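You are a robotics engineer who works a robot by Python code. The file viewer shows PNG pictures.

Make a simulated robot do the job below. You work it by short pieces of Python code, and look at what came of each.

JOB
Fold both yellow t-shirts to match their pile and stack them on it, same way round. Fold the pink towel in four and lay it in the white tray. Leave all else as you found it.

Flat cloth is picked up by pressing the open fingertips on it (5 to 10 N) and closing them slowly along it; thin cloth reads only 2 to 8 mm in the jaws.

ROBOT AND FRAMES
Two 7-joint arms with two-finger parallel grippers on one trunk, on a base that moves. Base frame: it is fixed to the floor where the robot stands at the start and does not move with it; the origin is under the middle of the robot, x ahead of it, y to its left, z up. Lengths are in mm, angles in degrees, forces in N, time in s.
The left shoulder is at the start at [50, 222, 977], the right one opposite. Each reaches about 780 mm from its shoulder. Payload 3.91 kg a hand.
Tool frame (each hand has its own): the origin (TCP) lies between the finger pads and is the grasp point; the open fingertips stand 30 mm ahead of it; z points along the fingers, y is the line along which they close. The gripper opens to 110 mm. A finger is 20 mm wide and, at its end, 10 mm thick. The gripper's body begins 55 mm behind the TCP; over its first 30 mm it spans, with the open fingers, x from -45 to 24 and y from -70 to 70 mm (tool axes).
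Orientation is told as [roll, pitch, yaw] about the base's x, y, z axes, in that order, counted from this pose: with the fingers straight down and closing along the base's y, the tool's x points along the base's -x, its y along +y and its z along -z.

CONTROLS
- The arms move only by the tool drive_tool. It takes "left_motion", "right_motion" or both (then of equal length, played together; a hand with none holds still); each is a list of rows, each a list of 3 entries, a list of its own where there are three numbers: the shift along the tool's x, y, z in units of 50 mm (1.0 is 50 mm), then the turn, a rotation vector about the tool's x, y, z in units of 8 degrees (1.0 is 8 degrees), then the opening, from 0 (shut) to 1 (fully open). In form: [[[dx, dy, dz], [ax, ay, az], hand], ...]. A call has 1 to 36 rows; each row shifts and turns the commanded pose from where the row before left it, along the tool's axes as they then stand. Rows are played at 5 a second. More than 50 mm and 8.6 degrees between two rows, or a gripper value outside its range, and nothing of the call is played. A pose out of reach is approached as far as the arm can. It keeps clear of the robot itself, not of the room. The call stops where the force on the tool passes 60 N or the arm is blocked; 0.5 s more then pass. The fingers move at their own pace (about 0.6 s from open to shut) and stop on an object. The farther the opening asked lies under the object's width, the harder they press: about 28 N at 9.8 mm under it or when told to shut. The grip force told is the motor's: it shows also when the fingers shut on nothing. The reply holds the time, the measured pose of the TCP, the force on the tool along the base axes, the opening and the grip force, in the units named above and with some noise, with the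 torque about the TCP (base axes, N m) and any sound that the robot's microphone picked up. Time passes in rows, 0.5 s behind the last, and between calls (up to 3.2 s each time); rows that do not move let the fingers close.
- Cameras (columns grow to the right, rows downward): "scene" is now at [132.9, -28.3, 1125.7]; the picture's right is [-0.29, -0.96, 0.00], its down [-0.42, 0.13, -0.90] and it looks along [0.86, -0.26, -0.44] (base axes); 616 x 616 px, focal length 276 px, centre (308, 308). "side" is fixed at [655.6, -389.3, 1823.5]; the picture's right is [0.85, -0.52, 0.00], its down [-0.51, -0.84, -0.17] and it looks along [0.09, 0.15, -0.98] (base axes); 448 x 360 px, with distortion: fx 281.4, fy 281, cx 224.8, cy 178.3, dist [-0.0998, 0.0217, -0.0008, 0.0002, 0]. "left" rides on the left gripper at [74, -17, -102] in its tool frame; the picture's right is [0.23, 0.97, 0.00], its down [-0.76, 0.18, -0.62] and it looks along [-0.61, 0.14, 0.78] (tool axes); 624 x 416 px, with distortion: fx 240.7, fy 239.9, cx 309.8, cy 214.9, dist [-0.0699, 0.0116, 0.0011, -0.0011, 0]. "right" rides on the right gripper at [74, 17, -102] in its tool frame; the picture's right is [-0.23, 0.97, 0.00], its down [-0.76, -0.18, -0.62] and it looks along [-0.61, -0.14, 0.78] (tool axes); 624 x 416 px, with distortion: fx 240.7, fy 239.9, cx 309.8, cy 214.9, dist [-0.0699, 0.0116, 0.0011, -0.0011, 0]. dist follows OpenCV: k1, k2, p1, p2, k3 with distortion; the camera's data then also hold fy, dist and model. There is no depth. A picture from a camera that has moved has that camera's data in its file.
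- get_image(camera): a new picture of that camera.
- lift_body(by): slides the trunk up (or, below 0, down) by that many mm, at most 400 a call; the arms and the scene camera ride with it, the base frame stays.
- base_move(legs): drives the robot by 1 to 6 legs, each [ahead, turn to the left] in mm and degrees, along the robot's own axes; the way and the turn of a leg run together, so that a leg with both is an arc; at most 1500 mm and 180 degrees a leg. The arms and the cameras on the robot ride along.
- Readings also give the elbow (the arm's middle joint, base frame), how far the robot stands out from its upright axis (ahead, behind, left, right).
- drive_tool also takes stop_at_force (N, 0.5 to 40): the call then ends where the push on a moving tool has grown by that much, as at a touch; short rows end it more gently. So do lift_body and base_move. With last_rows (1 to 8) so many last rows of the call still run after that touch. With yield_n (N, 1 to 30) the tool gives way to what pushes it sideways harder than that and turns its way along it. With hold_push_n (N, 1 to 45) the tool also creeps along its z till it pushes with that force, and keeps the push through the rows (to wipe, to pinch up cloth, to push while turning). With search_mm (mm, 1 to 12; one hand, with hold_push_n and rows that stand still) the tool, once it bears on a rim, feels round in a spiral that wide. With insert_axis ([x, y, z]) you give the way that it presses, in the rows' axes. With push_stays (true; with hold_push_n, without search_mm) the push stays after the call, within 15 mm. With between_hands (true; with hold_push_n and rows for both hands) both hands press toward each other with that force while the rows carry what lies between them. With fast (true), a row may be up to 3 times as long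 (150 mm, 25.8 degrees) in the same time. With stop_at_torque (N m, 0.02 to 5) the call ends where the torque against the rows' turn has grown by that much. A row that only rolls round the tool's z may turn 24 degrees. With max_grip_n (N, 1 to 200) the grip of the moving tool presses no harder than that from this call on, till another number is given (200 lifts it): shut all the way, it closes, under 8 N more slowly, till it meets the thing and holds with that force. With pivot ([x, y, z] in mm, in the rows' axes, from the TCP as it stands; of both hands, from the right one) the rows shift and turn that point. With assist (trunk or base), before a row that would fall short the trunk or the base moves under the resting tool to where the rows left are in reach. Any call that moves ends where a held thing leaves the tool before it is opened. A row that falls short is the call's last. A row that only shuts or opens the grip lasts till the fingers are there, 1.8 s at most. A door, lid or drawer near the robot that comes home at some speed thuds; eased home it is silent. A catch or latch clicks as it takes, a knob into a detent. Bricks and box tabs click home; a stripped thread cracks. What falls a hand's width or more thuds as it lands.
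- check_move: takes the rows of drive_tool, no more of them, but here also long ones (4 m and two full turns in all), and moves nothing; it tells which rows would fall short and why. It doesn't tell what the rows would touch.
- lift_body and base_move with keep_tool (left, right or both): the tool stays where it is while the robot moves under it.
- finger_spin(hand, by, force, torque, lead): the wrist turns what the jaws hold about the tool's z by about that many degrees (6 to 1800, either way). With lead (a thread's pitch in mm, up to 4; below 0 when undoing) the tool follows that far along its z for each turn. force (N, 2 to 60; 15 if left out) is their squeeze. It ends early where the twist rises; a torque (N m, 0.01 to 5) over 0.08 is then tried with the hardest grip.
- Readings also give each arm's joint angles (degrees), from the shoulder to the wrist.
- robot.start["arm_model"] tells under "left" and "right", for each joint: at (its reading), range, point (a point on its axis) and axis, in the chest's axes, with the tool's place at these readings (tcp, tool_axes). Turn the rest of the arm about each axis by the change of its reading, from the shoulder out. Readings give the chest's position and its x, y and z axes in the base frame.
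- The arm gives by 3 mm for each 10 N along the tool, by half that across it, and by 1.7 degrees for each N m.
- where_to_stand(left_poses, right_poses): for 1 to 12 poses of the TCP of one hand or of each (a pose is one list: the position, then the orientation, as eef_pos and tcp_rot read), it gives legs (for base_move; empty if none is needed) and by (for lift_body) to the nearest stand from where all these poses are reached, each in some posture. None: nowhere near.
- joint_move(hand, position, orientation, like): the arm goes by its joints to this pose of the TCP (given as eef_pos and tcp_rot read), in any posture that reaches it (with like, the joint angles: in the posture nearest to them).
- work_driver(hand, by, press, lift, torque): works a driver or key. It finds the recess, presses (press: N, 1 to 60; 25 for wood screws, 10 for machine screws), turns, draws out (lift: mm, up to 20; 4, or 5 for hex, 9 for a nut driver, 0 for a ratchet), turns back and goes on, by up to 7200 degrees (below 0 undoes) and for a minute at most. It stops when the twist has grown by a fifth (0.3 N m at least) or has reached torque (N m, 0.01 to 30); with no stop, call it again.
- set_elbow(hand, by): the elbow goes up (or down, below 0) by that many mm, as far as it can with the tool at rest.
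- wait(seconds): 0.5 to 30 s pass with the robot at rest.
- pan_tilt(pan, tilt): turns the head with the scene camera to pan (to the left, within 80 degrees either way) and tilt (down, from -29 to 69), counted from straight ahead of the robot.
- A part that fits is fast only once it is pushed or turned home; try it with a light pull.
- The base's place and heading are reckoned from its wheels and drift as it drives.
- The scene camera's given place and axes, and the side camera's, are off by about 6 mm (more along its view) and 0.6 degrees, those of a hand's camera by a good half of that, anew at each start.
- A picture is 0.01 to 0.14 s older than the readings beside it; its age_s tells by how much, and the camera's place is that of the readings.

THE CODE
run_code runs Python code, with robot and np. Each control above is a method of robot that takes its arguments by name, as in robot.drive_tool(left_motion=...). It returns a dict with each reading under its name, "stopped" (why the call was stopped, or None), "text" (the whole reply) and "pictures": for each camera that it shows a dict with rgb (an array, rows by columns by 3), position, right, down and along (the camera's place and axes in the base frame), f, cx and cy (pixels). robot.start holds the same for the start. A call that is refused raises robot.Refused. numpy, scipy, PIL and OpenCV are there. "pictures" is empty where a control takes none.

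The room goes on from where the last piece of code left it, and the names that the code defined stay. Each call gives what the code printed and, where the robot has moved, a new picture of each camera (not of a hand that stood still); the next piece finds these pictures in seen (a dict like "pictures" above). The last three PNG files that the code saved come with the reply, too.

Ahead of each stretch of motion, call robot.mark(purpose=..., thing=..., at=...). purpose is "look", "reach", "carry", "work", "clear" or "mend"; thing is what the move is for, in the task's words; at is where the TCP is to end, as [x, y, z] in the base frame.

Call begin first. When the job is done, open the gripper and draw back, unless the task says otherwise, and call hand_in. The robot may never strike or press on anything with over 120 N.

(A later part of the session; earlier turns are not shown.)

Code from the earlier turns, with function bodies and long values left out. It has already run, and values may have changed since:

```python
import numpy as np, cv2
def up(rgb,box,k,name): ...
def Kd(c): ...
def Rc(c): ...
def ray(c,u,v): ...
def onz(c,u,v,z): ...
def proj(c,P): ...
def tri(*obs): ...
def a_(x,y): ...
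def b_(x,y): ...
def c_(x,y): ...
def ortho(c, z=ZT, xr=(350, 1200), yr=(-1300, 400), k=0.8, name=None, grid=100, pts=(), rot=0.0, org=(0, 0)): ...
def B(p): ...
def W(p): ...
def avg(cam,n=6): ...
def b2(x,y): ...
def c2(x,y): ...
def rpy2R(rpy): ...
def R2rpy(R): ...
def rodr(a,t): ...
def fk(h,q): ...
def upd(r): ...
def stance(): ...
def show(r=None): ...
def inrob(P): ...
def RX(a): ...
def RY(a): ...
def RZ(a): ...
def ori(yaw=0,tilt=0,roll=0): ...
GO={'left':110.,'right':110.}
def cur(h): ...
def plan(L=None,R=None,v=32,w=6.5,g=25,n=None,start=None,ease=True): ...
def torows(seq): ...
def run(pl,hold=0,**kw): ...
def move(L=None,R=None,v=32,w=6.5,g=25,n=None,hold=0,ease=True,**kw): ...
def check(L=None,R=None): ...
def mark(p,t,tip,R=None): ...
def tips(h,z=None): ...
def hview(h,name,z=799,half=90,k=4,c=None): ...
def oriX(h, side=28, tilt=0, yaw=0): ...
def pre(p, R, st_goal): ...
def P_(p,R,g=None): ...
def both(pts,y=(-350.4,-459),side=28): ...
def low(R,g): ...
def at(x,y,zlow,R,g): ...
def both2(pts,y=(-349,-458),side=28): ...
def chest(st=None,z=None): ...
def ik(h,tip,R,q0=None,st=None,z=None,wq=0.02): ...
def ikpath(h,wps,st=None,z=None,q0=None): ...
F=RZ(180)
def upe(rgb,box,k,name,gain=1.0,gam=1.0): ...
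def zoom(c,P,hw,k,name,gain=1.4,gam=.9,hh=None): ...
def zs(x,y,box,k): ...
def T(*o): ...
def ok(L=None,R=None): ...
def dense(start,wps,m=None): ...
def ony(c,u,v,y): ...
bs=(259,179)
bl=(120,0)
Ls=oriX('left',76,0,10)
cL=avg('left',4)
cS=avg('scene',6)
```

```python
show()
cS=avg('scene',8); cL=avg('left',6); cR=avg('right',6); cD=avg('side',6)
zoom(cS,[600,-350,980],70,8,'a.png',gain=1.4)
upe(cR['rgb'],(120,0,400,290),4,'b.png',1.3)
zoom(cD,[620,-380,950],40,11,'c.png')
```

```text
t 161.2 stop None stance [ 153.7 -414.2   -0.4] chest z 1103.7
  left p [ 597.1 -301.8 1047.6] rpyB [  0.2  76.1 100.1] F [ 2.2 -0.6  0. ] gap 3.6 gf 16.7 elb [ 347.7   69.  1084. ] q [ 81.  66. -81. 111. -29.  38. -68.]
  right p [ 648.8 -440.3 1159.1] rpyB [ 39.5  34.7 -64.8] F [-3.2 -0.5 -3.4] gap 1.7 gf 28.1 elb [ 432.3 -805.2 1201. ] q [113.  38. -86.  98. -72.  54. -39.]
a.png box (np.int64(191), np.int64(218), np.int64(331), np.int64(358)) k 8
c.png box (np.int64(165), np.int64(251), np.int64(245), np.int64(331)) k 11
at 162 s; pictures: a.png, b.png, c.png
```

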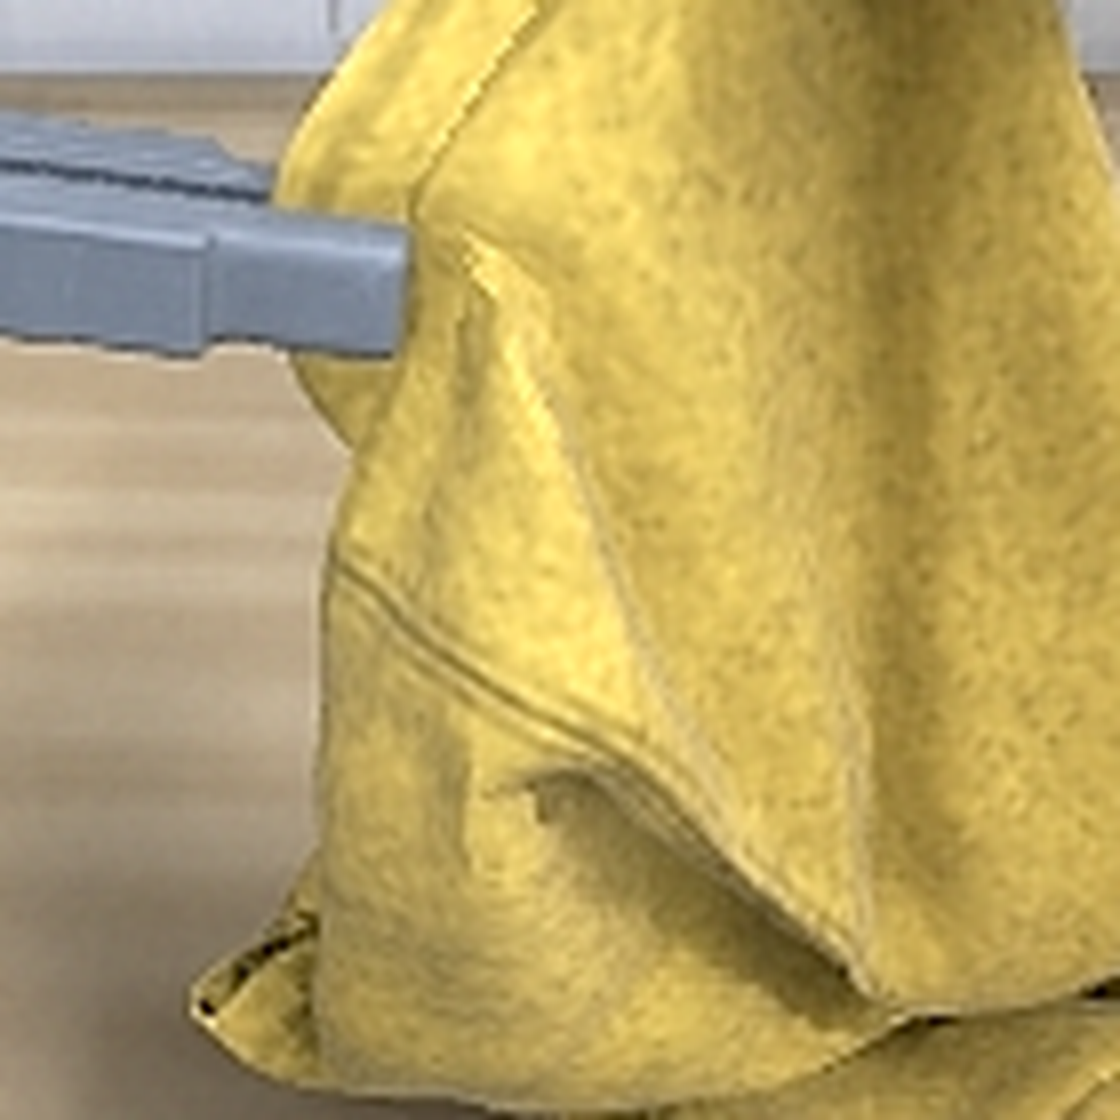

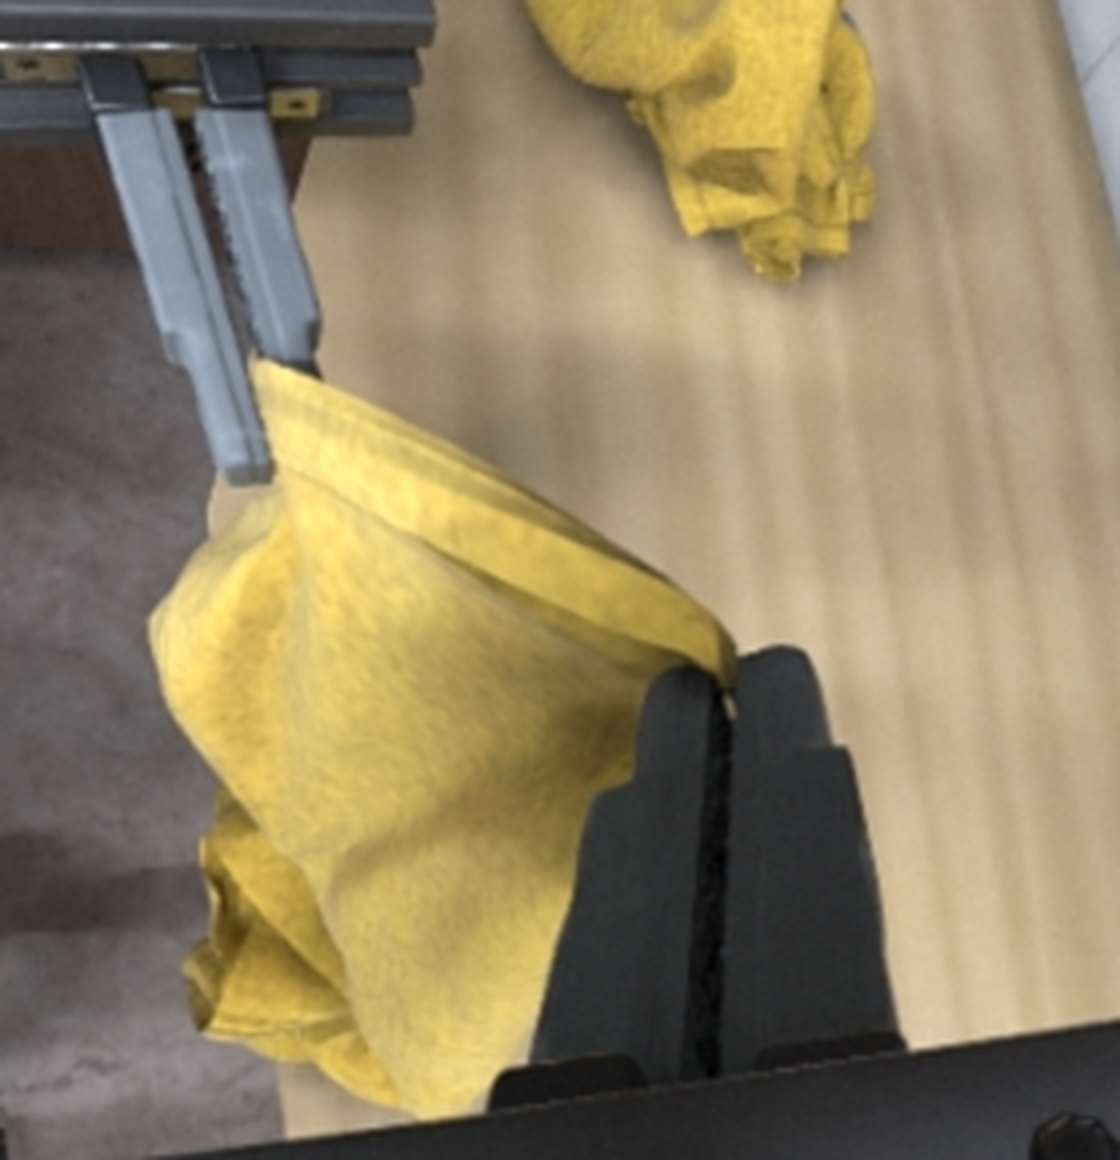

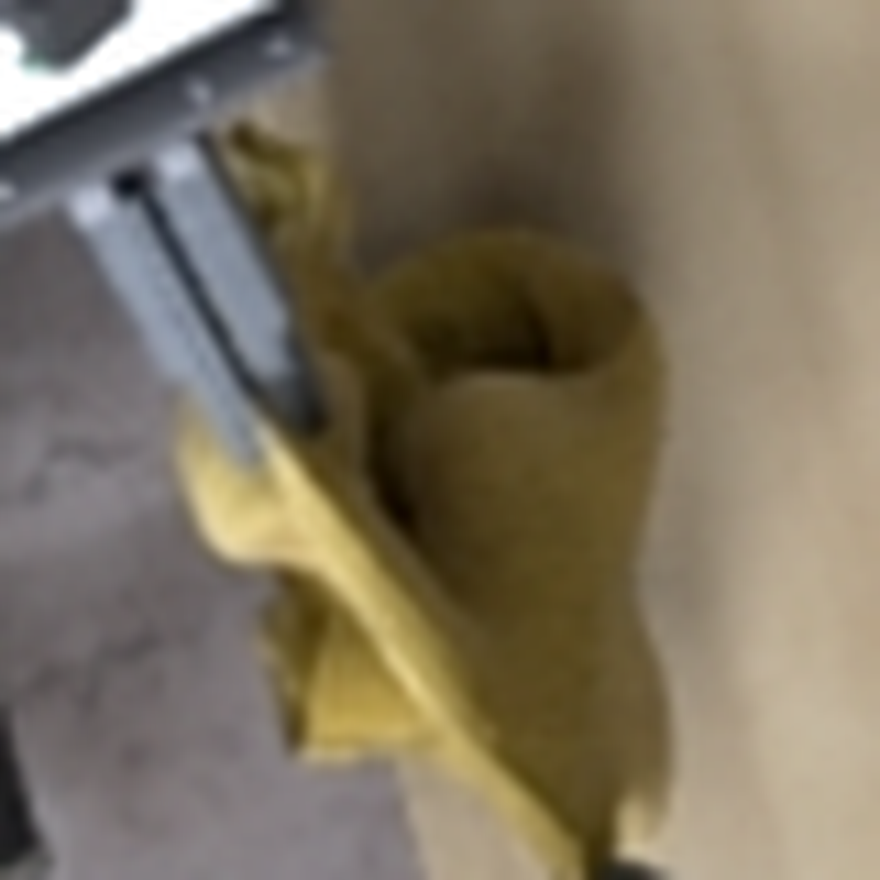

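```python
mark("mend","yellow t-shirt, right hem corner",[590,-440,1055])
Ls2=oriX('left',76,0,35)
Lw=[([650,-385,1085],oriX('left',76,0,25)),([690,-420,1100],Ls2)]
Rw=[([725,-470,1110],oriX('right',42,25)),([750,-492,1025],oriX('right',42,20))]
Rg=ori(12,76)@F
Rw2=[([752,-515,1035],oriX('right',42,20),40),([690,-560,1075],oriX('right',35,40,-15),45),([590,-470,1070],Rg,50)]
if ok(Lw,Rw) and ok(None,Rw+Rw2+[([690,-410,1050],Rg)]):
    r=move(Lw,Rw,v=24)
    r=move(R=Rw2,w=7.5,g=20)
    cS=avg('scene',8); cR=avg('right',6); cL=avg('left',4)
    zoom(cS,[690,-420,1040],60,9,'a.png',gain=1.4)
    upe(cR['rgb'],(120,0,520,260),3,'b.png',1.5)
```

```text
check: every row is in reach
check: right hand would fall short: row 16, 17, 18 (row 16: joint 4 at its end (1 is at the shoulder); short by 5.0 mm and 2.0 degrees; another posture of the arm reaches the last pose; with assist the robot looks for a place from which the rows are in reach)
at 162 s; pictures: scene, side
```

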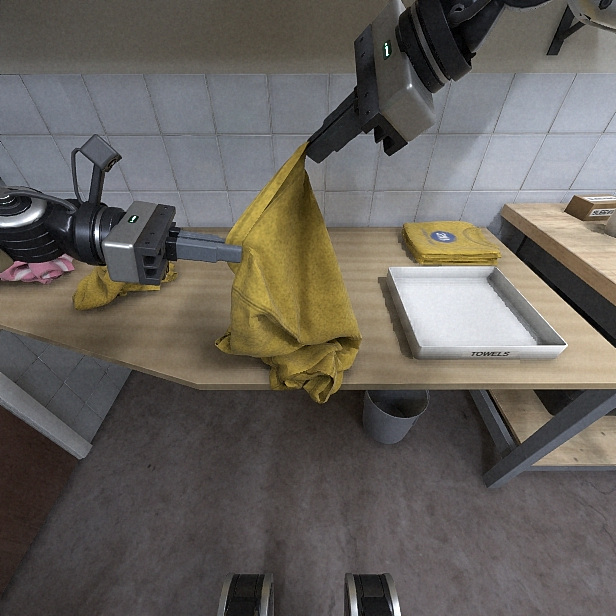

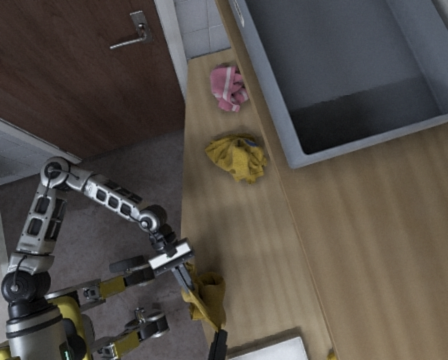

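```python
import inspect
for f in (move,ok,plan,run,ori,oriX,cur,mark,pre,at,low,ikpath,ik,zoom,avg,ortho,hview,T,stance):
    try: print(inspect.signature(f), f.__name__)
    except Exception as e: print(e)
print(cur('left')); print(cur('right')); print(stance())
from PIL import Image
for cam in ('scene','left','right'):
    c=avg(cam,2)
    Image.fromarray(np.clip(c['rgb'],0,255).astype('uint8')).save(f'/tmp/{cam}_now.png')
```

```text
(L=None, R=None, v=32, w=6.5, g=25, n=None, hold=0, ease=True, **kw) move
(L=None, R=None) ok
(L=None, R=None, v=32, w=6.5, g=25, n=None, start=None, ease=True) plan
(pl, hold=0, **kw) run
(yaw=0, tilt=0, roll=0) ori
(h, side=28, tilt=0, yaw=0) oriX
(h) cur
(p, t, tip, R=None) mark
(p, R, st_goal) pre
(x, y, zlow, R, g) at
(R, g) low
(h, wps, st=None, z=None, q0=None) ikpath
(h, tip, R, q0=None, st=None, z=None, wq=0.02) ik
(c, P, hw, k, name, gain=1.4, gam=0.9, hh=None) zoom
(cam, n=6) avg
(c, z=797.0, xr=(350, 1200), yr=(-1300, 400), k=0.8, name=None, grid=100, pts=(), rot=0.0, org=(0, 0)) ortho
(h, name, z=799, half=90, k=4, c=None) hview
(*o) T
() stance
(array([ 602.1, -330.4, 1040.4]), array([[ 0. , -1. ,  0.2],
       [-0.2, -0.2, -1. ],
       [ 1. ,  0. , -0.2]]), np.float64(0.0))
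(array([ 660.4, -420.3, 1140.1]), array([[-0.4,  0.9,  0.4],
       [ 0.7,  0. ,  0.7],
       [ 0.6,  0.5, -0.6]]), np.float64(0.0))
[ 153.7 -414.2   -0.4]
at 162 s; pictures: scene_now.png, left_now.png, right_now.png
```

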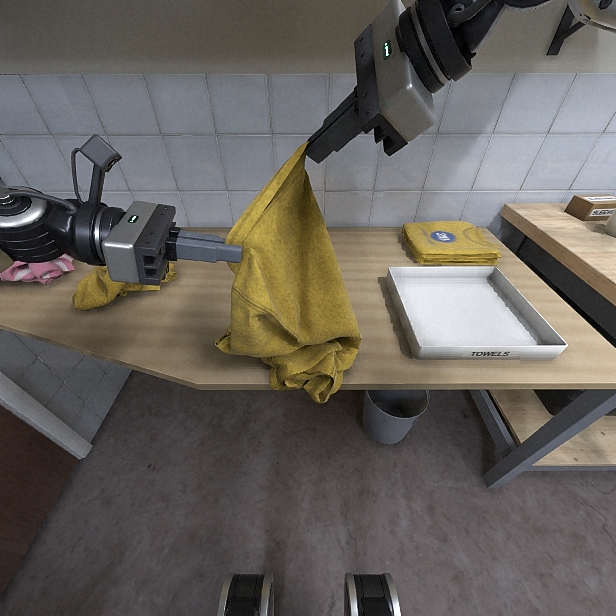

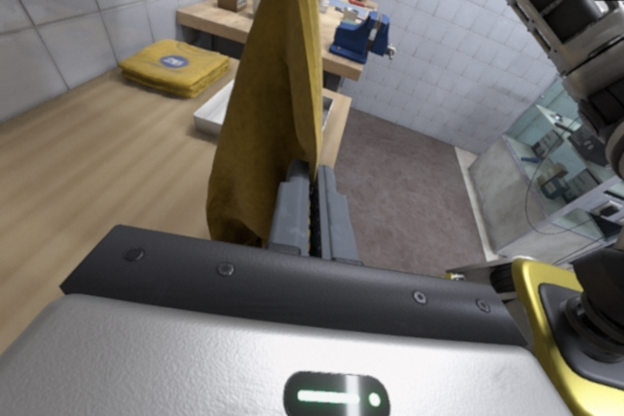

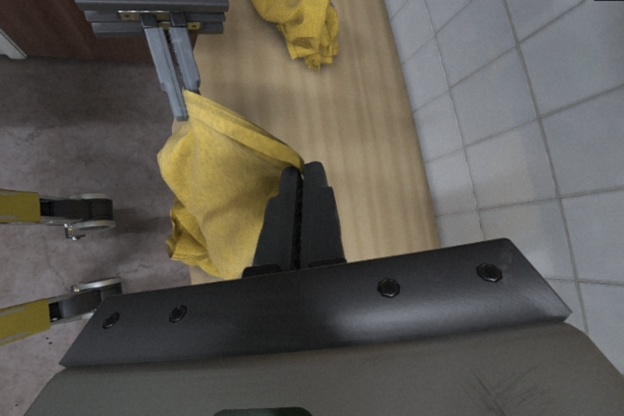

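```python
c=avg('scene',6)
zoom(c,np.array([602,-335,1010]),60,7,'/tmp/z1.png')
cr=avg('right',6)
zoom(cr,np.array([602,-335,1010]),60,7,'/tmp/z2.png')
print(Lw);print(Rw);print(Rw2)
print(GO)
```

```text
/tmp/z1.png box (np.int64(187), np.int64(210), np.int64(307), np.int64(330)) k 7
/tmp/z2.png box (np.int64(140), np.int64(77), np.int64(260), np.int64(197)) k 7
[([650, -385, 1085], array([[ 0.1, -0.9,  0.4],
       [-0.2, -0.4, -0.9],
       [ 1. , -0. , -0.2]])), ([690, -420, 1100], array([[ 0.1, -0.8,  0.6],
       [-0.2, -0.6, -0.8],
       [ 1. , -0. , -0.2]]))]
[([725, -470, 1110], array([[-0.3,  0.9,  0.3],
       [ 0.7,  0. ,  0.7],
       [ 0.6,  0.4, -0.7]])), ([750, -492, 1025], array([[-0.2,  0.9,  0.3],
       [ 0.7,  0. ,  0.7],
       [ 0.6,  0.3, -0.7]]))]
[([752, -515, 1035], array([[-0.2,  0.9,  0.3],
       [ 0.7,  0. ,  0.7],
       [ 0.6,  0.3, -0.7]]), 40), ([690, -560, 1075], array([[-0.1,  0.7,  0.7],
       [ 0.9, -0.2,  0.4],
       [ 0.4,  0.6, -0.6]]), 45), ([590, -470, 1070], array([[ 0.2,  0.2,  0.9],
       [ 0.1, -1. ,  0.2],
       [ 1. ,  0. , -0.2]]), 50)]
{'left': np.float64(0.0), 'right': np.float64(0.0)}
at 162 s; pictures: z1.png, z2.png
```

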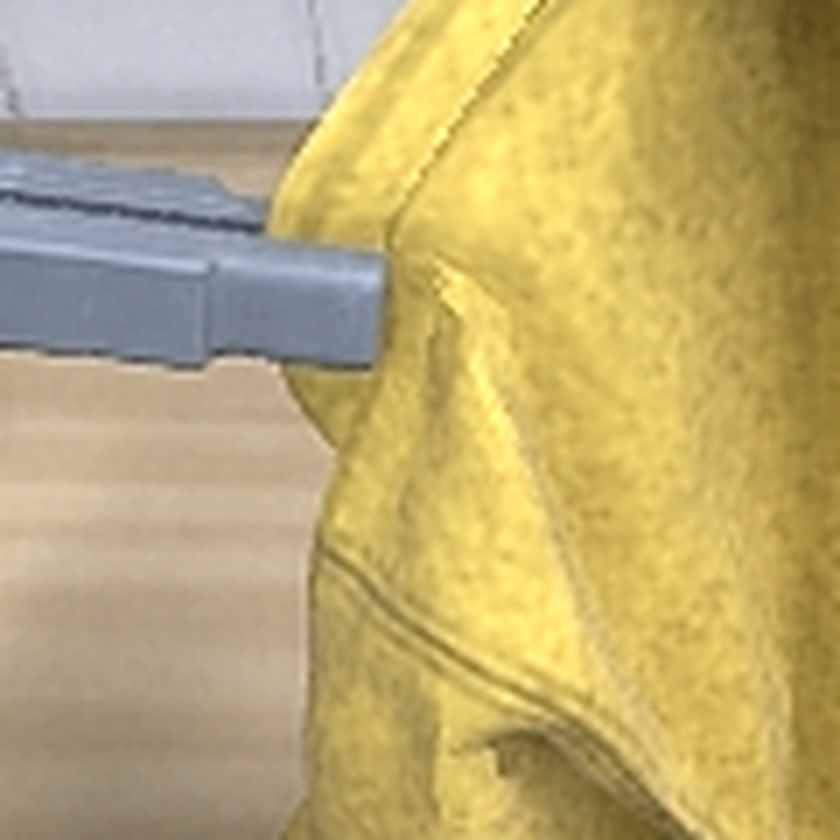

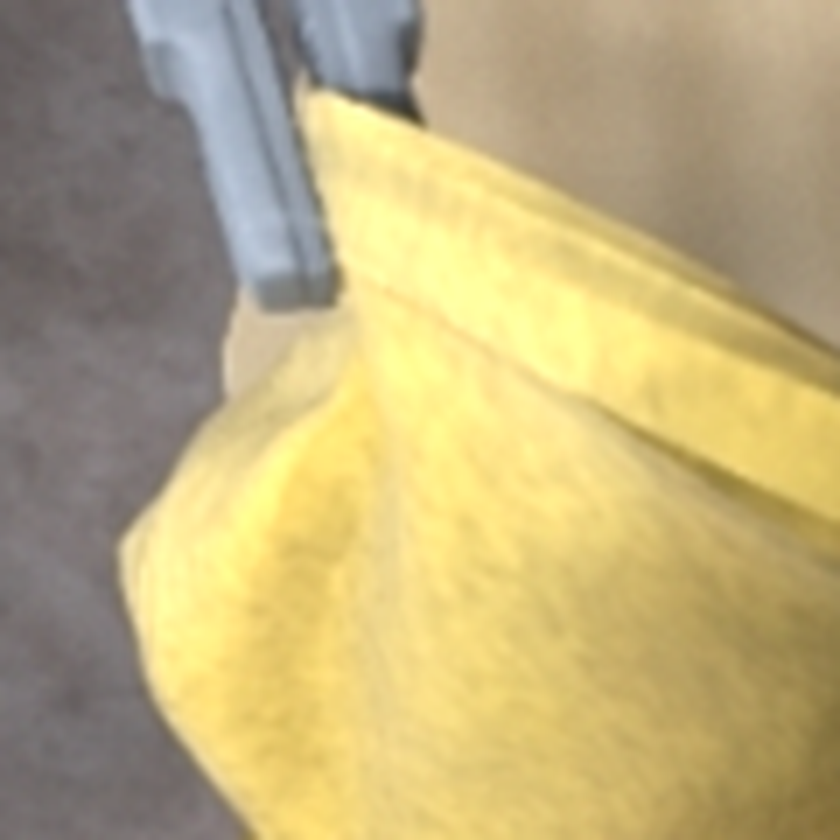

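```python
print(T((c,232.7,287.9),(cr,157,155)))
Ls2=oriX('left',72,0,35)
Lw=[([665,-375,1075],oriX('left',74,0,22),None),([730,-410,1098],Ls2,None)]
Ra=Rw[0][1]; Rb=Rw[1][1]
Rw=[([745,-465,1110],Ra,None),([790,-485,1030],Rb,None)]
Rg=ori(16,80)@F
Rw2=[([792,-508,1040],Rb,40),([730,-555,1070],Rw2[1][1],45),([645,-465,1052],Rg,50)]
Lw2=[([730,-410,1098],Ls2,None)]
print(ok(Lw,Rw))
q=ikpath('right',Rw+Rw2)
q=ikpath('right',[([715,-420,1048],Rg,30)],q0=q)
q=ikpath('left',Lw)
print(ok(Lw+Lw2*3,Rw+Rw2))
```

```text
[ 557.2 -337.1 1009.4] [array([11.5,  3. ]), array([ -2.7, -14.4])]
[ 557.2 -337.1 1009.4]
check: every row is in reach
True
[ 745 -465 1110] q [104.  32. -83.  71. -63.  63. -60.] err 0.0 0.0 elb [ 456. -778. 1171.] wr [ 676. -612. 1258.]
[ 790 -485 1030] q [ 95.  26. -83.  55. -61.  66. -73.] err 0.0 0.0 elb [ 476. -751. 1132.] wr [ 734. -632. 1184.]
[ 792 -508 1040] q [ 96.  27. -82.  53. -60.  69. -75.] err 0.0 0.0 elb [ 473. -758. 1136.] wr [ 736. -655. 1194.]
[ 730 -555 1070] q [  99.   51.  -81.  103. -100.   56.  -32.] err 0.0 0.0 elb [ 401. -857. 1137.] wr [ 585. -647. 1208.]
[ 645 -465 1052] q [ 140.   14. -140.  135. -163.   69.  142.] err 2.4 2.1 elb [ 400. -698. 1318.] wr [ 435. -518. 1096.]
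[ 715 -420 1048] q [ 137.    2. -144.  116. -163.   58.  148.] err 0.8 0.8 elb [ 416. -635. 1312.] wr [ 506. -477. 1088.]
[ 665 -375 1075] q [100.  54. -96. 107. -41.  22. -45.] err 0.0 0.0 elb [ 394.   37. 1133.] wr [ 586. -179. 1136.]
[ 730 -410 1098] q [ 122.   37. -121.   99.  -36.    5.  -31.] err 0.0 0.0 elb [ 422.  -27. 1224.] wr [ 610. -239. 1166.]
check: right hand would fall short: row 18, 19 (row 18: joint 5 at its end (1 is at the shoulder); short by 10.0 mm and 4.0 degrees; another posture of the arm reaches the last pose; with assist the robot looks for a place from which the rows are in reach)
False
at 162 s; pictures: scene, side
```

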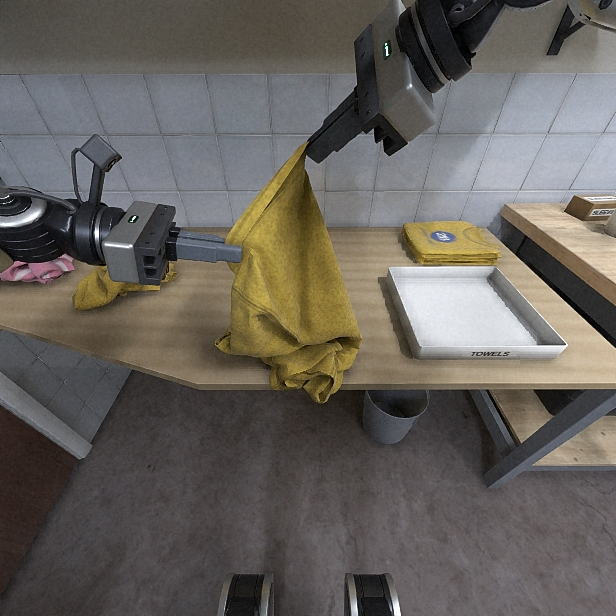

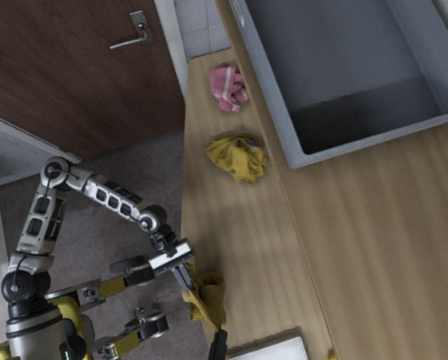

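```python
for yaw,tl in ((60,90),(55,98),(50,85),(65,100)):
  for Rg in (ori(20,84)@F,):
    Rw2=[([792,-508,1040],Rb,40),([735,-545,1075],ori(yaw,tl)@F,45),([648,-468,1055],Rg,50)]
    print(yaw,tl,ok(Lw+Lw2*3,Rw+Rw2))
q=ikpath('right',Rw+[([792,-508,1040],Rb,40),([770,-530,1060],oriX('right',65,32),45),([735,-545,1075],ori(58,92)@F,45),([700,-520,1065],ori(42,90)@F,45),([670,-495,1060],ori(30,86)@F,45),([648,-468,1055],Rg,50),([715,-420,1048],Rg,30)])
```

```text
check: every row is in reach
60 90 True
check: every row is in reach
55 98 True
check: every row is in reach
50 85 True
check: every row is in reach
65 100 True
[ 745 -465 1110] q [104.  32. -83.  71. -63.  63. -60.] err 0.0 0.0 elb [ 456. -778. 1171.] wr [ 676. -612. 1258.]
[ 790 -485 1030] q [ 95.  26. -83.  55. -61.  66. -73.] err 0.0 0.0 elb [ 476. -751. 1132.] wr [ 734. -632. 1184.]
[ 792 -508 1040] q [ 96.  27. -82.  53. -60.  69. -75.] err 0.0 0.0 elb [ 473. -758. 1136.] wr [ 736. -655. 1194.]
[ 770 -530 1060] q [ 83.  37. -67.  60. -45.  65. -99.] err 0.0 0.0 elb [ 448. -804. 1080.] wr [ 721. -729. 1139.]
[ 735 -545 1075] q [ 65.  56. -62.  94. -25.  25. -77.] err 0.0 0.0 elb [ 369. -874. 1035.] wr [ 618. -731. 1067.]
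[ 700 -520 1065] q [ 78.  62. -83. 118. -12. -13. -85.] err 0.0 0.0 elb [ 354. -891. 1073.] wr [ 537. -667. 1065.]
[ 670 -495 1060] q [ 83.  57. -88. 131.  -1. -44. -93.] err 0.0 0.0 elb [ 380. -875. 1081.] wr [ 480. -605. 1075.]
[ 648 -468 1055] q [ 82.  44. -89. 135.   0. -71. -93.] err 0.0 0.0 elb [ 426. -831. 1074.] wr [ 442. -543. 1078.]
[ 715 -420 1048] q [ 83.  32. -89. 117.   0. -65. -93.] err 0.0 0.0 elb [ 462. -780. 1071.] wr [ 509. -495. 1071.]
at 162 s; pictures: scene, side
```

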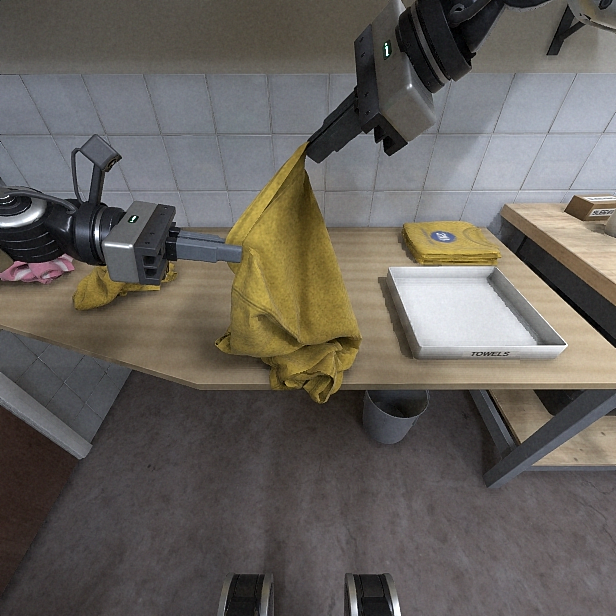

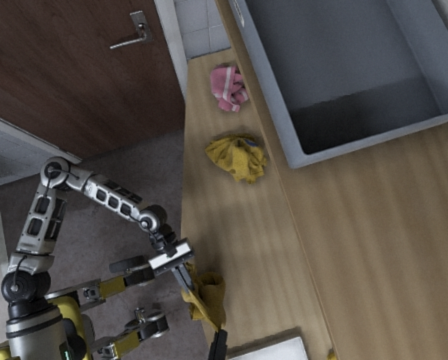

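```python
Rg=ori(22,84)@F
Rw2=[([792,-508,1040],Rb,40),([735,-548,1075],ori(58,92)@F,45),([645,-478,1058],Rg,50)]
if ok(Lw+Lw2*3,Rw+Rw2):
    mark('mend','yellow t-shirt',[645,-478,1058],Rg)
    r=move(Lw,Rw,v=24,w=5)
    r=move(None,[([790,-487,1030],Rb,35)],n=2,ease=False)
    r=move(None,Rw2,v=30,w=7)
    print(r['text'][:900])
```

```text
check: every row is in reach
t 164.6 stop None stance [ 153.7 -414.2   -0.3] chest z 1105.2
  left p [ 712.7 -386.3 1107.1] rpyB [ -0.6  72.1 124.4] F [ 1.1  1.  -3.4] gap 3.4 gf 16.5 elb [ 424.8  -22.8 1218. ] q [ 120.   38. -119.  100.  -53.    6.  -16.]
  right p [ 782.7 -505.2 1051.5] rpyB [ 26.6  38.9 -72.7] F [-2.4 -2.5 -0.4] gap 1.7 gf 27.6 elb [ 477.4 -755.5 1133. ] q [ 95.  27. -83.  57. -61.  65. -72.]
  tip left [ 729.1 -409.7 1097.9] err [-0.9  0.3 -0.1] ang 0.2 rows 10
  tip right [ 790.6 -485.1 1030.6] err [ 0.6 -0.1  0.6] ang 0.4 rows 10
["left joints allow a turn about the tool's z of: [170.0, -310.0]", "right joints allow a turn about the tool's z of: [270.0, -100.0]", 'stops so far: 1']
t 165.3 stop None stance [ 153.7 -414.2   -0.4] chest z 1105.2
  left p [ 712.6 -386.3 1107. ] rpyB [ -0.6  72.1 124.4] F [ 1.   1.1 -3.2] gap 3.4 gf 16.4 elb [ 424.5  -21.8 1218. ] q [ 120.   38. -118.  100.  -53.    6.  -16.]
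  right p [ 781.9 -506.7 1051.5] rpyB [ 26.  39. -73.] F [-1.5 -1.7 -1.2] gap 34.8 gf 0.1 elb [ 477.6 -756.5 1133. ] q [ 95.  27. -83.  57. -61.  65. -72.]
  tip right [ 789.5 -486.6 1030.5] err [-0.5  0.4  0.5] ang 0.1 rows 2
["right joints allow a turn about the tool's z of: [270.0, -100.0]", 'stops so far: 1']
t 169.2 stop None stance [ 153.7 -414.3   -0.4] chest z 1103.9
  left p [ 712.6 -386.4 1107.1] rpyB [ -0.6  72.1 124.3] F [ 0.8  0.9 -3. ] gap 3.4 gf 16.4 elb [ 424.5  -21.8 1216. ] q [ 120.   39. -118.  100.  -53.    6.  -16.]
  right p [ 616.8 -490.  1061. ] rpyB [  -0.5   84.  -158.3] F [-4.8 -1.3 -1.5] gap 49.8 gf 0.0 elb [ 418.1 -838.7 1158. ] q [ 106.   46. -112.  138.   -0.  -66.  -76.]
  tip right [ 644.5 -478.7 1057.9] err [-0.5 -0.7 -0.1] ang 0.2 rows 16
["right joints allow a turn about the tool's z of: [340.0, -130.0]", 'stops so far: 1']
time_s: 169.2
left_eef_pos: [595.1, -550.4, 1107.1]
left_tcp_rot: [-0.6, 72.1, 110.0]
left_ft_force: [1.0, 0.7, -3.0]
left_wrist_torque: [-0.33, -0.22, -0.32]
left_finger_gap: 3.4
left_finger_force: 16.4
left_joint angles: [119.7, 38.6, -118.3, 99.5, -53.2, 6.5, -15.9]
left_elbow: [406.0, -126.0, 1216.0]
right_eef_pos: [476.7, -627.2, 1061.0]
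right_tcp_rot: [-0.5, 84.0, -172.6]
right_ft_force: [-5.0, -0.1, -1.5]
right_wrist_torque: [-0.11, -0.56, -0.1]
right_finger_gap: 49.8
right_finger_force: 0.0
right_joint angles: [106.2, 45.7, -112.5, 137.5, -0.4, -66.3, -75.6]
right_elbow: [198.0, -916.0, 1158.0]
right joints allow a turn about the tool's z of: [340.0, -130.0]
trunk travel left (down, up): [-347.0, 136.0]
robot x, y, heading: [46.6, -439.4, -14.7]
stands out: [580.0, 290.0, 470.0, 490.0]
chest position: [48.7, -440.7, 1103.9]
chest axes: [[0.9679, -0.2513, 0.0], [0.2513, 0.9679, 0.
at 169 s; pictures: scene, right, left, side
```

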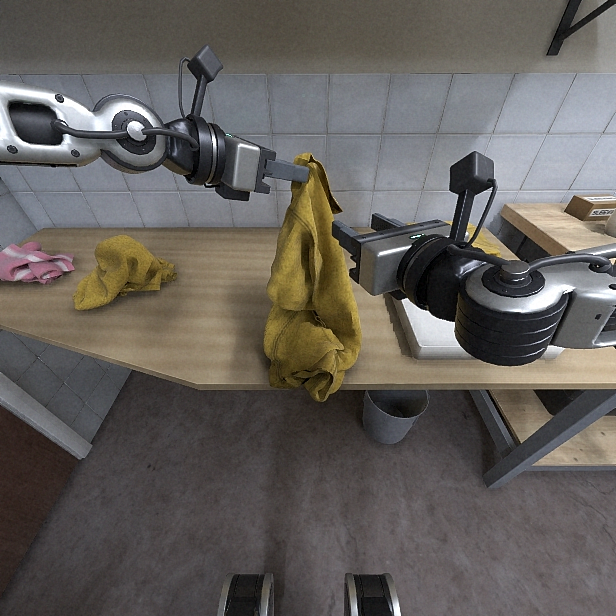

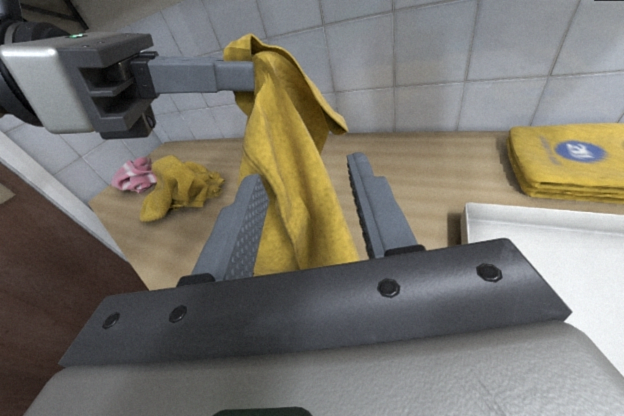

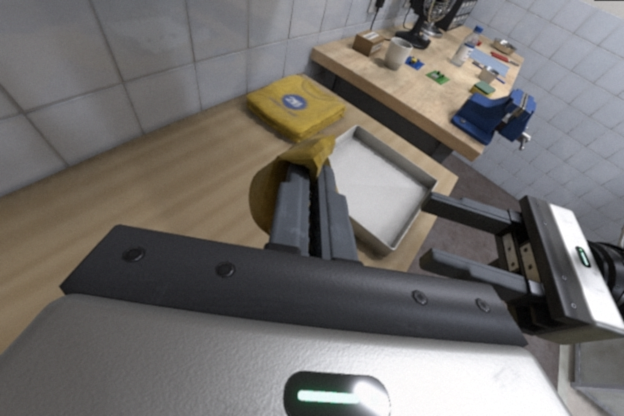

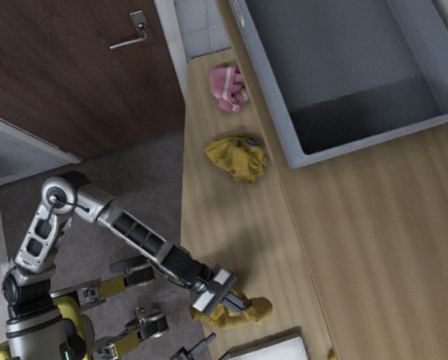

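```python
c=avg('scene',8); cr=avg('right',8)
upe(c['rgb'],(245,140,375,330),6,'/tmp/z1.png',1.5,0.9)
upe(cr['rgb'],(200,20,380,280),4,'/tmp/z2.png',1.4,0.9)
upe(c['rgb'],(245,270,375,410),6,'/tmp/z3.png',1.5,0.9)
```

```text
at 169 s; pictures: z1.png, z2.png, z3.png
```

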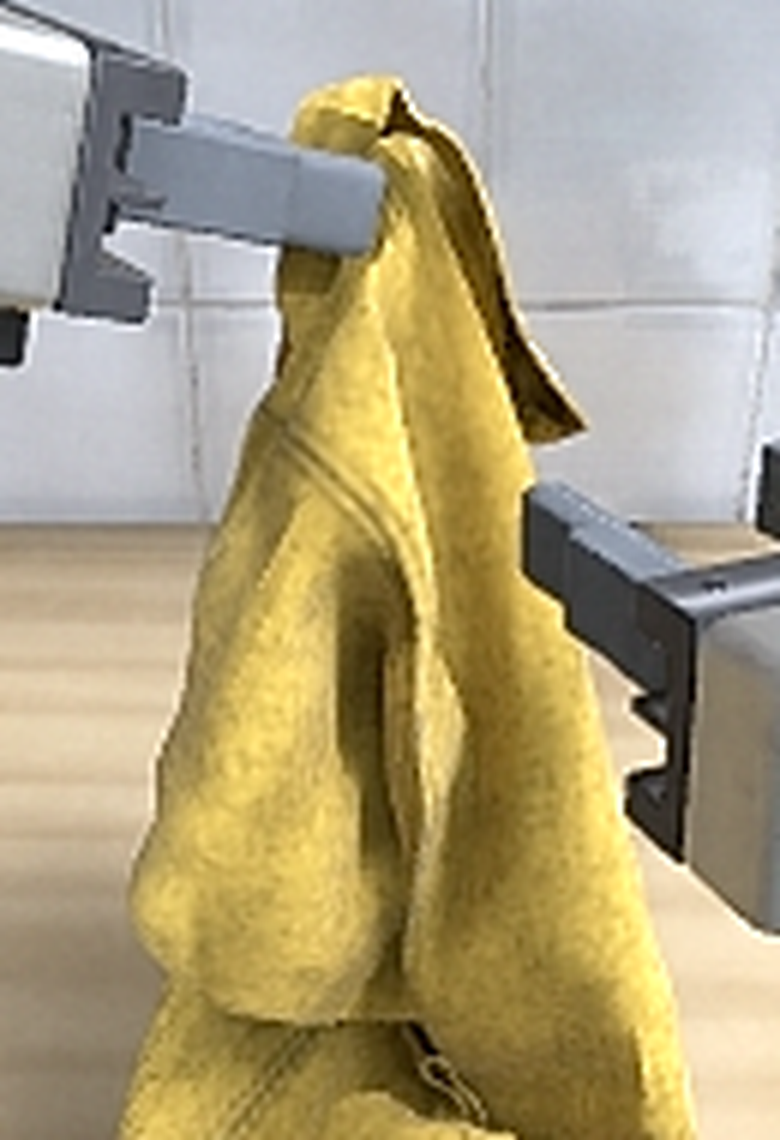

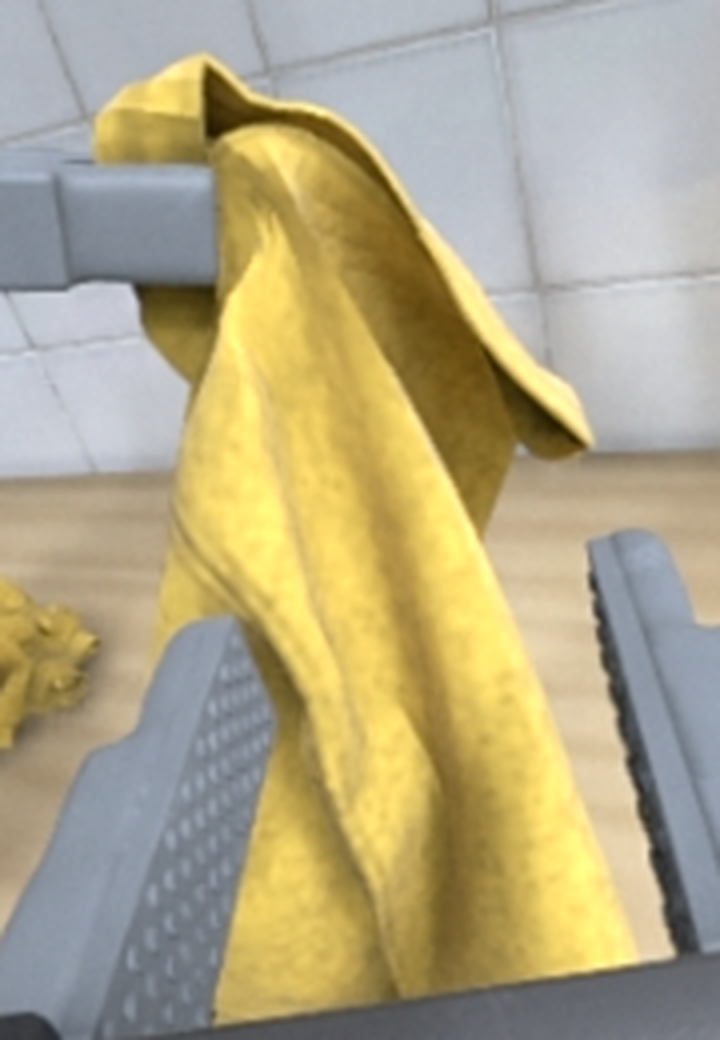

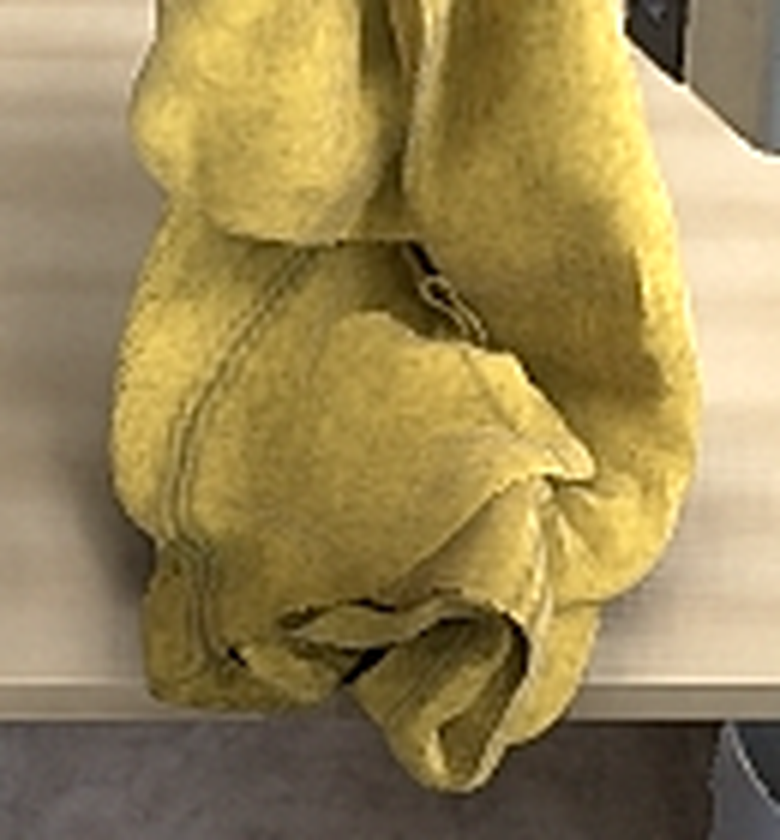

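```python
np.set_printoptions(precision=1,suppress=True)
T((c,288.7,207.5),(cr,243,147))
T((c,309.2,230.8),(cr,270,185))
T((c,245+362/6,140+255/6),(cr,200+218/4,20+286/4))  # L finger lower tip corner
T((c,245+385/6,140+175/6),(cr,200+214/4,20+168/4))  # L finger upper tip corner
T((c,245+585/6,140+430/6),(cr,200+592/4,20+442/4))  # hem middle
T((c,245+462/6,140+735/6),(cr,200+440/4,20+790/4))
p,R,g=cur('left'); 
for sx in (10,-10):
    print(p+R[:,0]*sx+R[:,1]*(-11.7), p+R[:,0]*sx+R[:,1]*(11.7))
print(tips('right'))
print(B(cr['position']),B(c['position']))
```

```text
[ 696.4 -389.9 1054.8] [array([0.7, 3.1]), array([-1.7, -4.8])]
[ 673.6 -421.4 1028.9] [array([0.9, 2.5]), array([-1.8, -4.1])]
[ 709.3 -414.4 1092.3] [array([ 0. , -0.5]), array([0.1, 1. ])]
[ 712.5 -420.3 1111.1] [array([ 0.2, -1.7]), array([0.3, 3.4])]
[ 743.1 -476.8 1035.2] [array([-0.2, -1.1]), array([0.4, 2. ])]
[ 687.7 -441.6  968.5] [array([-0.3, -0.5]), array([0.4, 0.9])]
[ 740.3 -405.6 1107.4] [ 721.1 -419.  1107.4]
[ 736.8 -400.5 1088.4] [ 717.6 -413.9 1088.3]
[[ 654.8 -501.4 1067.8]
 [ 652.9 -502.2 1047.9]
 [ 658.6 -510.7 1067.8]
 [ 656.7 -511.4 1047.9]
 [ 636.  -455.3 1067.8]
 [ 634.1 -456.1 1047.9]
 [ 632.3 -446.  1067.8]
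 [ 630.3 -446.8 1048. ]]
[ 537.3 -542.4 1144.6] [ 283.9 -415.8 1226.8]
at 169 s; pictures: none, as the robot has not moved
```

```python
Lp=RY(-15)@oriX('left',5,0,135)
Lw=[([722,-398,1102],RY(-7)@oriX('left',40,0,75),None),([715,-388,1105],Lp,None)]
q=ikpath('left',Lw)
if ok(Lw):
    mark('mend','yellow t-shirt',[715,-388,1105],Lp)
    r=move(Lw,None,w=7)
    c=avg('scene',8); cr=avg('right',8)
    zoom(c,np.array([715,-400,1040]),65,6,'/tmp/z1.png',hh=90)
    zoom(cr,np.array([715,-400,1050]),100,4,'/tmp/z2.png',hh=120)
```

```text
[ 722 -398 1102] q [ 153.    1. -146.   95.  -61.   27.   57.] err 0.0 0.0 elb [ 354. -198. 1362.] wr [ 566. -361. 1253.]
[ 715 -388 1105] q [ 140.   -6. -143.   59.  -33.   72.   84.] err 0.0 0.0 elb [ 407. -239. 1319.] wr [ 645. -401. 1313.]
check: every row is in reach
t 174.1 stop None stance [ 153.7 -414.2   -0.3] chest z 1104.3
  left p [ 705.9 -389.4 1133.3] rpyB [  10.9   15.3 -133.1] F [ 1.4  0.1 -2.1] gap 3.0 gf 27.6 elb [ 463.9 -184.1 1255. ] q [ 121.    6. -101.   59.  -76.   91.   97.]
  right p [ 617.9 -490.3 1061. ] rpyB [  -0.6   84.  -158.3] F [-4.6 -1.2 -1.7] gap 49.8 gf 0.1 elb [ 418.1 -838.7 1158. ] q [ 106.   46. -113.  137.   -0.  -66.  -76.]
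  tip left [ 715.3 -387.6 1104.9] err [ 0.3  0.4 -0.1] ang 0.2 rows 18
["left joints allow a turn about the tool's z of: [270.0, -80.0]", 'stops so far: 1']
/tmp/z1.png box (np.int64(231), np.int64(125), np.int64(361), np.int64(305)) k 6
/tmp/z2.png box (np.int64(160), np.int64(16), np.int64(360), np.int64(256)) k 4
at 175 s; pictures: scene, left, side, z1.png, z2.png
```

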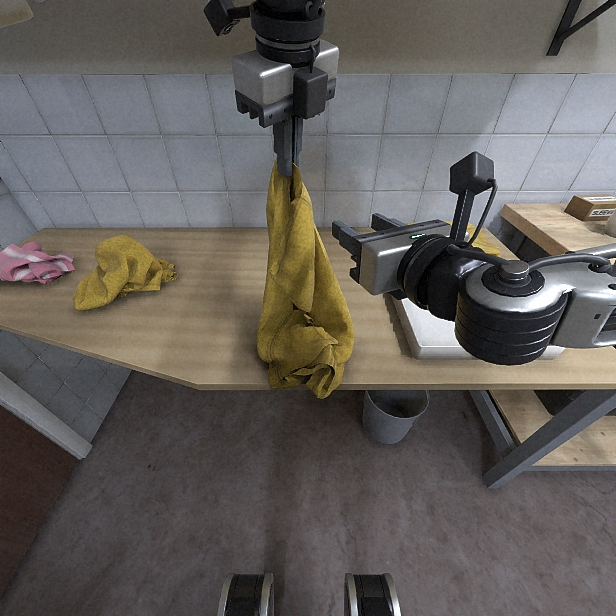

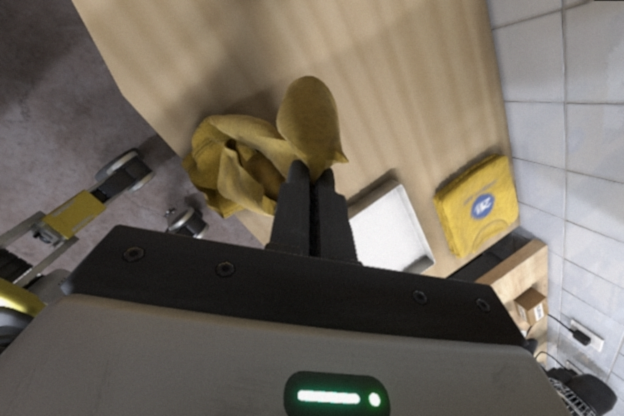

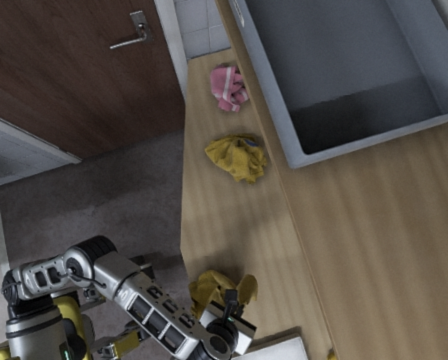

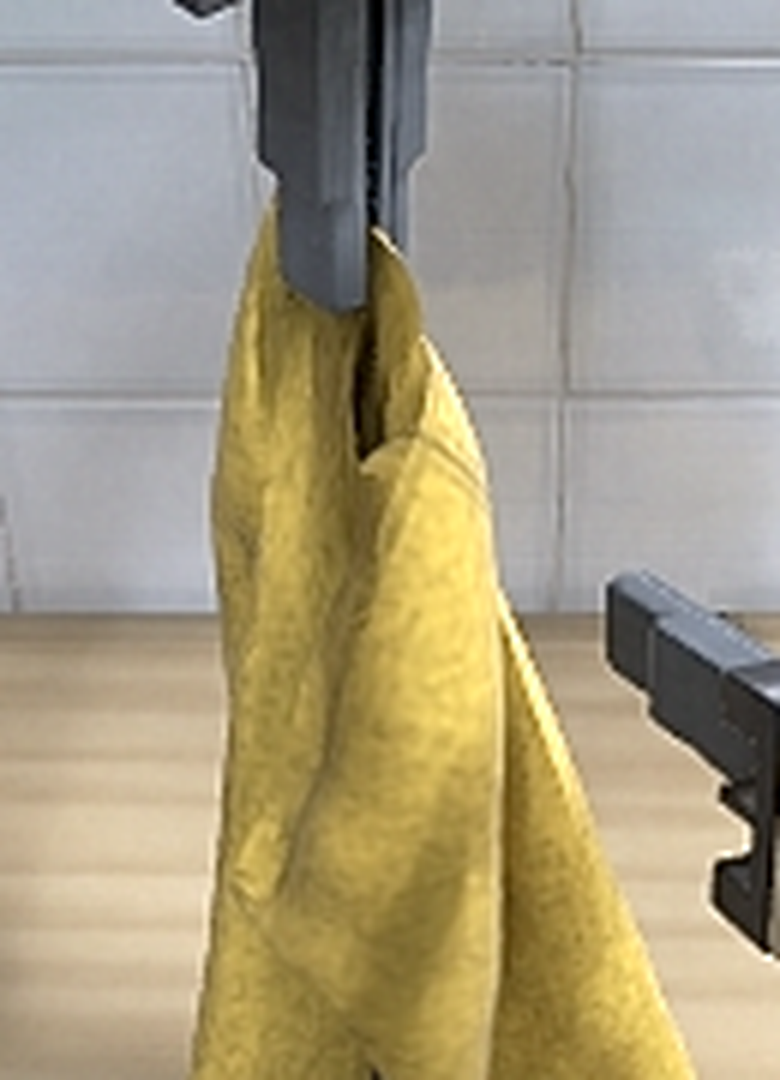

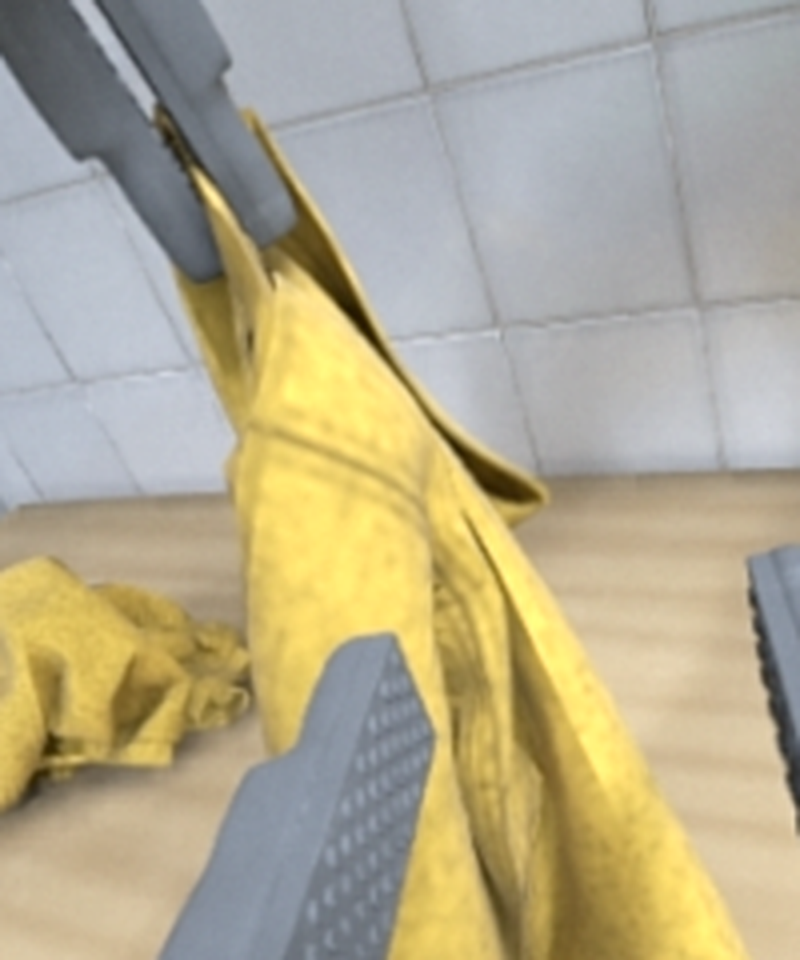

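```python
S=lambda x,y:(c,231+x/6,125+y/6); Rr=lambda x,y:(cr,160+x/4,16+y/4)
print('corner');T(S(410,436),Rr(245,425))
print('curl');T(S(362,465),Rr(226,462))
print('hem top');T(S(424,338),Rr(276,280))
print('seam');T(S(485,487),Rr(400,488))
print('fingertip near');T(S(362,308),Rr(222,276))
print('fingertip near2');T(S(333,312),Rr(195,282))
p,R,g=cur('left'); 
for sx in (10,-10):
    print([ (p+R[:,0]*sx+R[:,1]*s).round(1) for s in (-11.5,-1.5,1.5,11.5)])
upe(c['rgb'],(275,160,325,230),14,'/tmp/z1.png',1.5,0.9)
upe(cr['rgb'],(190,45,290,165),8,'/tmp/z2.png',1.1,1.2)
```

```text
corner
[ 670.  -406.1 1085.8] [array([-0.1, -1. ]), array([0.5, 1.8])]
curl
[ 672.1 -394.6 1078.1] [array([-0.1, -0.8]), array([0.4, 1.4])]
hem top
[ 689.2 -409.6 1102.8] [array([ 0.1, -2.2]), array([0.7, 4.1])]
seam
[ 683.7 -424.  1066.3] [array([0.1, 0.5]), array([-0.3, -0.9])]
fingertip near
[ 692.7 -395.2 1106.4] [array([ 0. , -0.7]), array([0.2, 1.2])]
fingertip near2
[ 692.  -388.4 1106.1] [array([ 0. , -0.9]), array([0.4, 1.7])]
[array([ 714. , -372.4, 1105.4]), array([ 720.9, -379.5, 1107.3]), array([ 722.9, -381.6, 1107.8]), array([ 729.8, -388.7, 1109.6])]
[array([ 700.9, -386.5, 1100.1]), array([ 707.7, -393.6, 1102. ]), array([ 709.7, -395.7, 1102.5]), array([ 716.6, -402.8, 1104.3])]
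at 175 s; pictures: z1.png, z2.png
```

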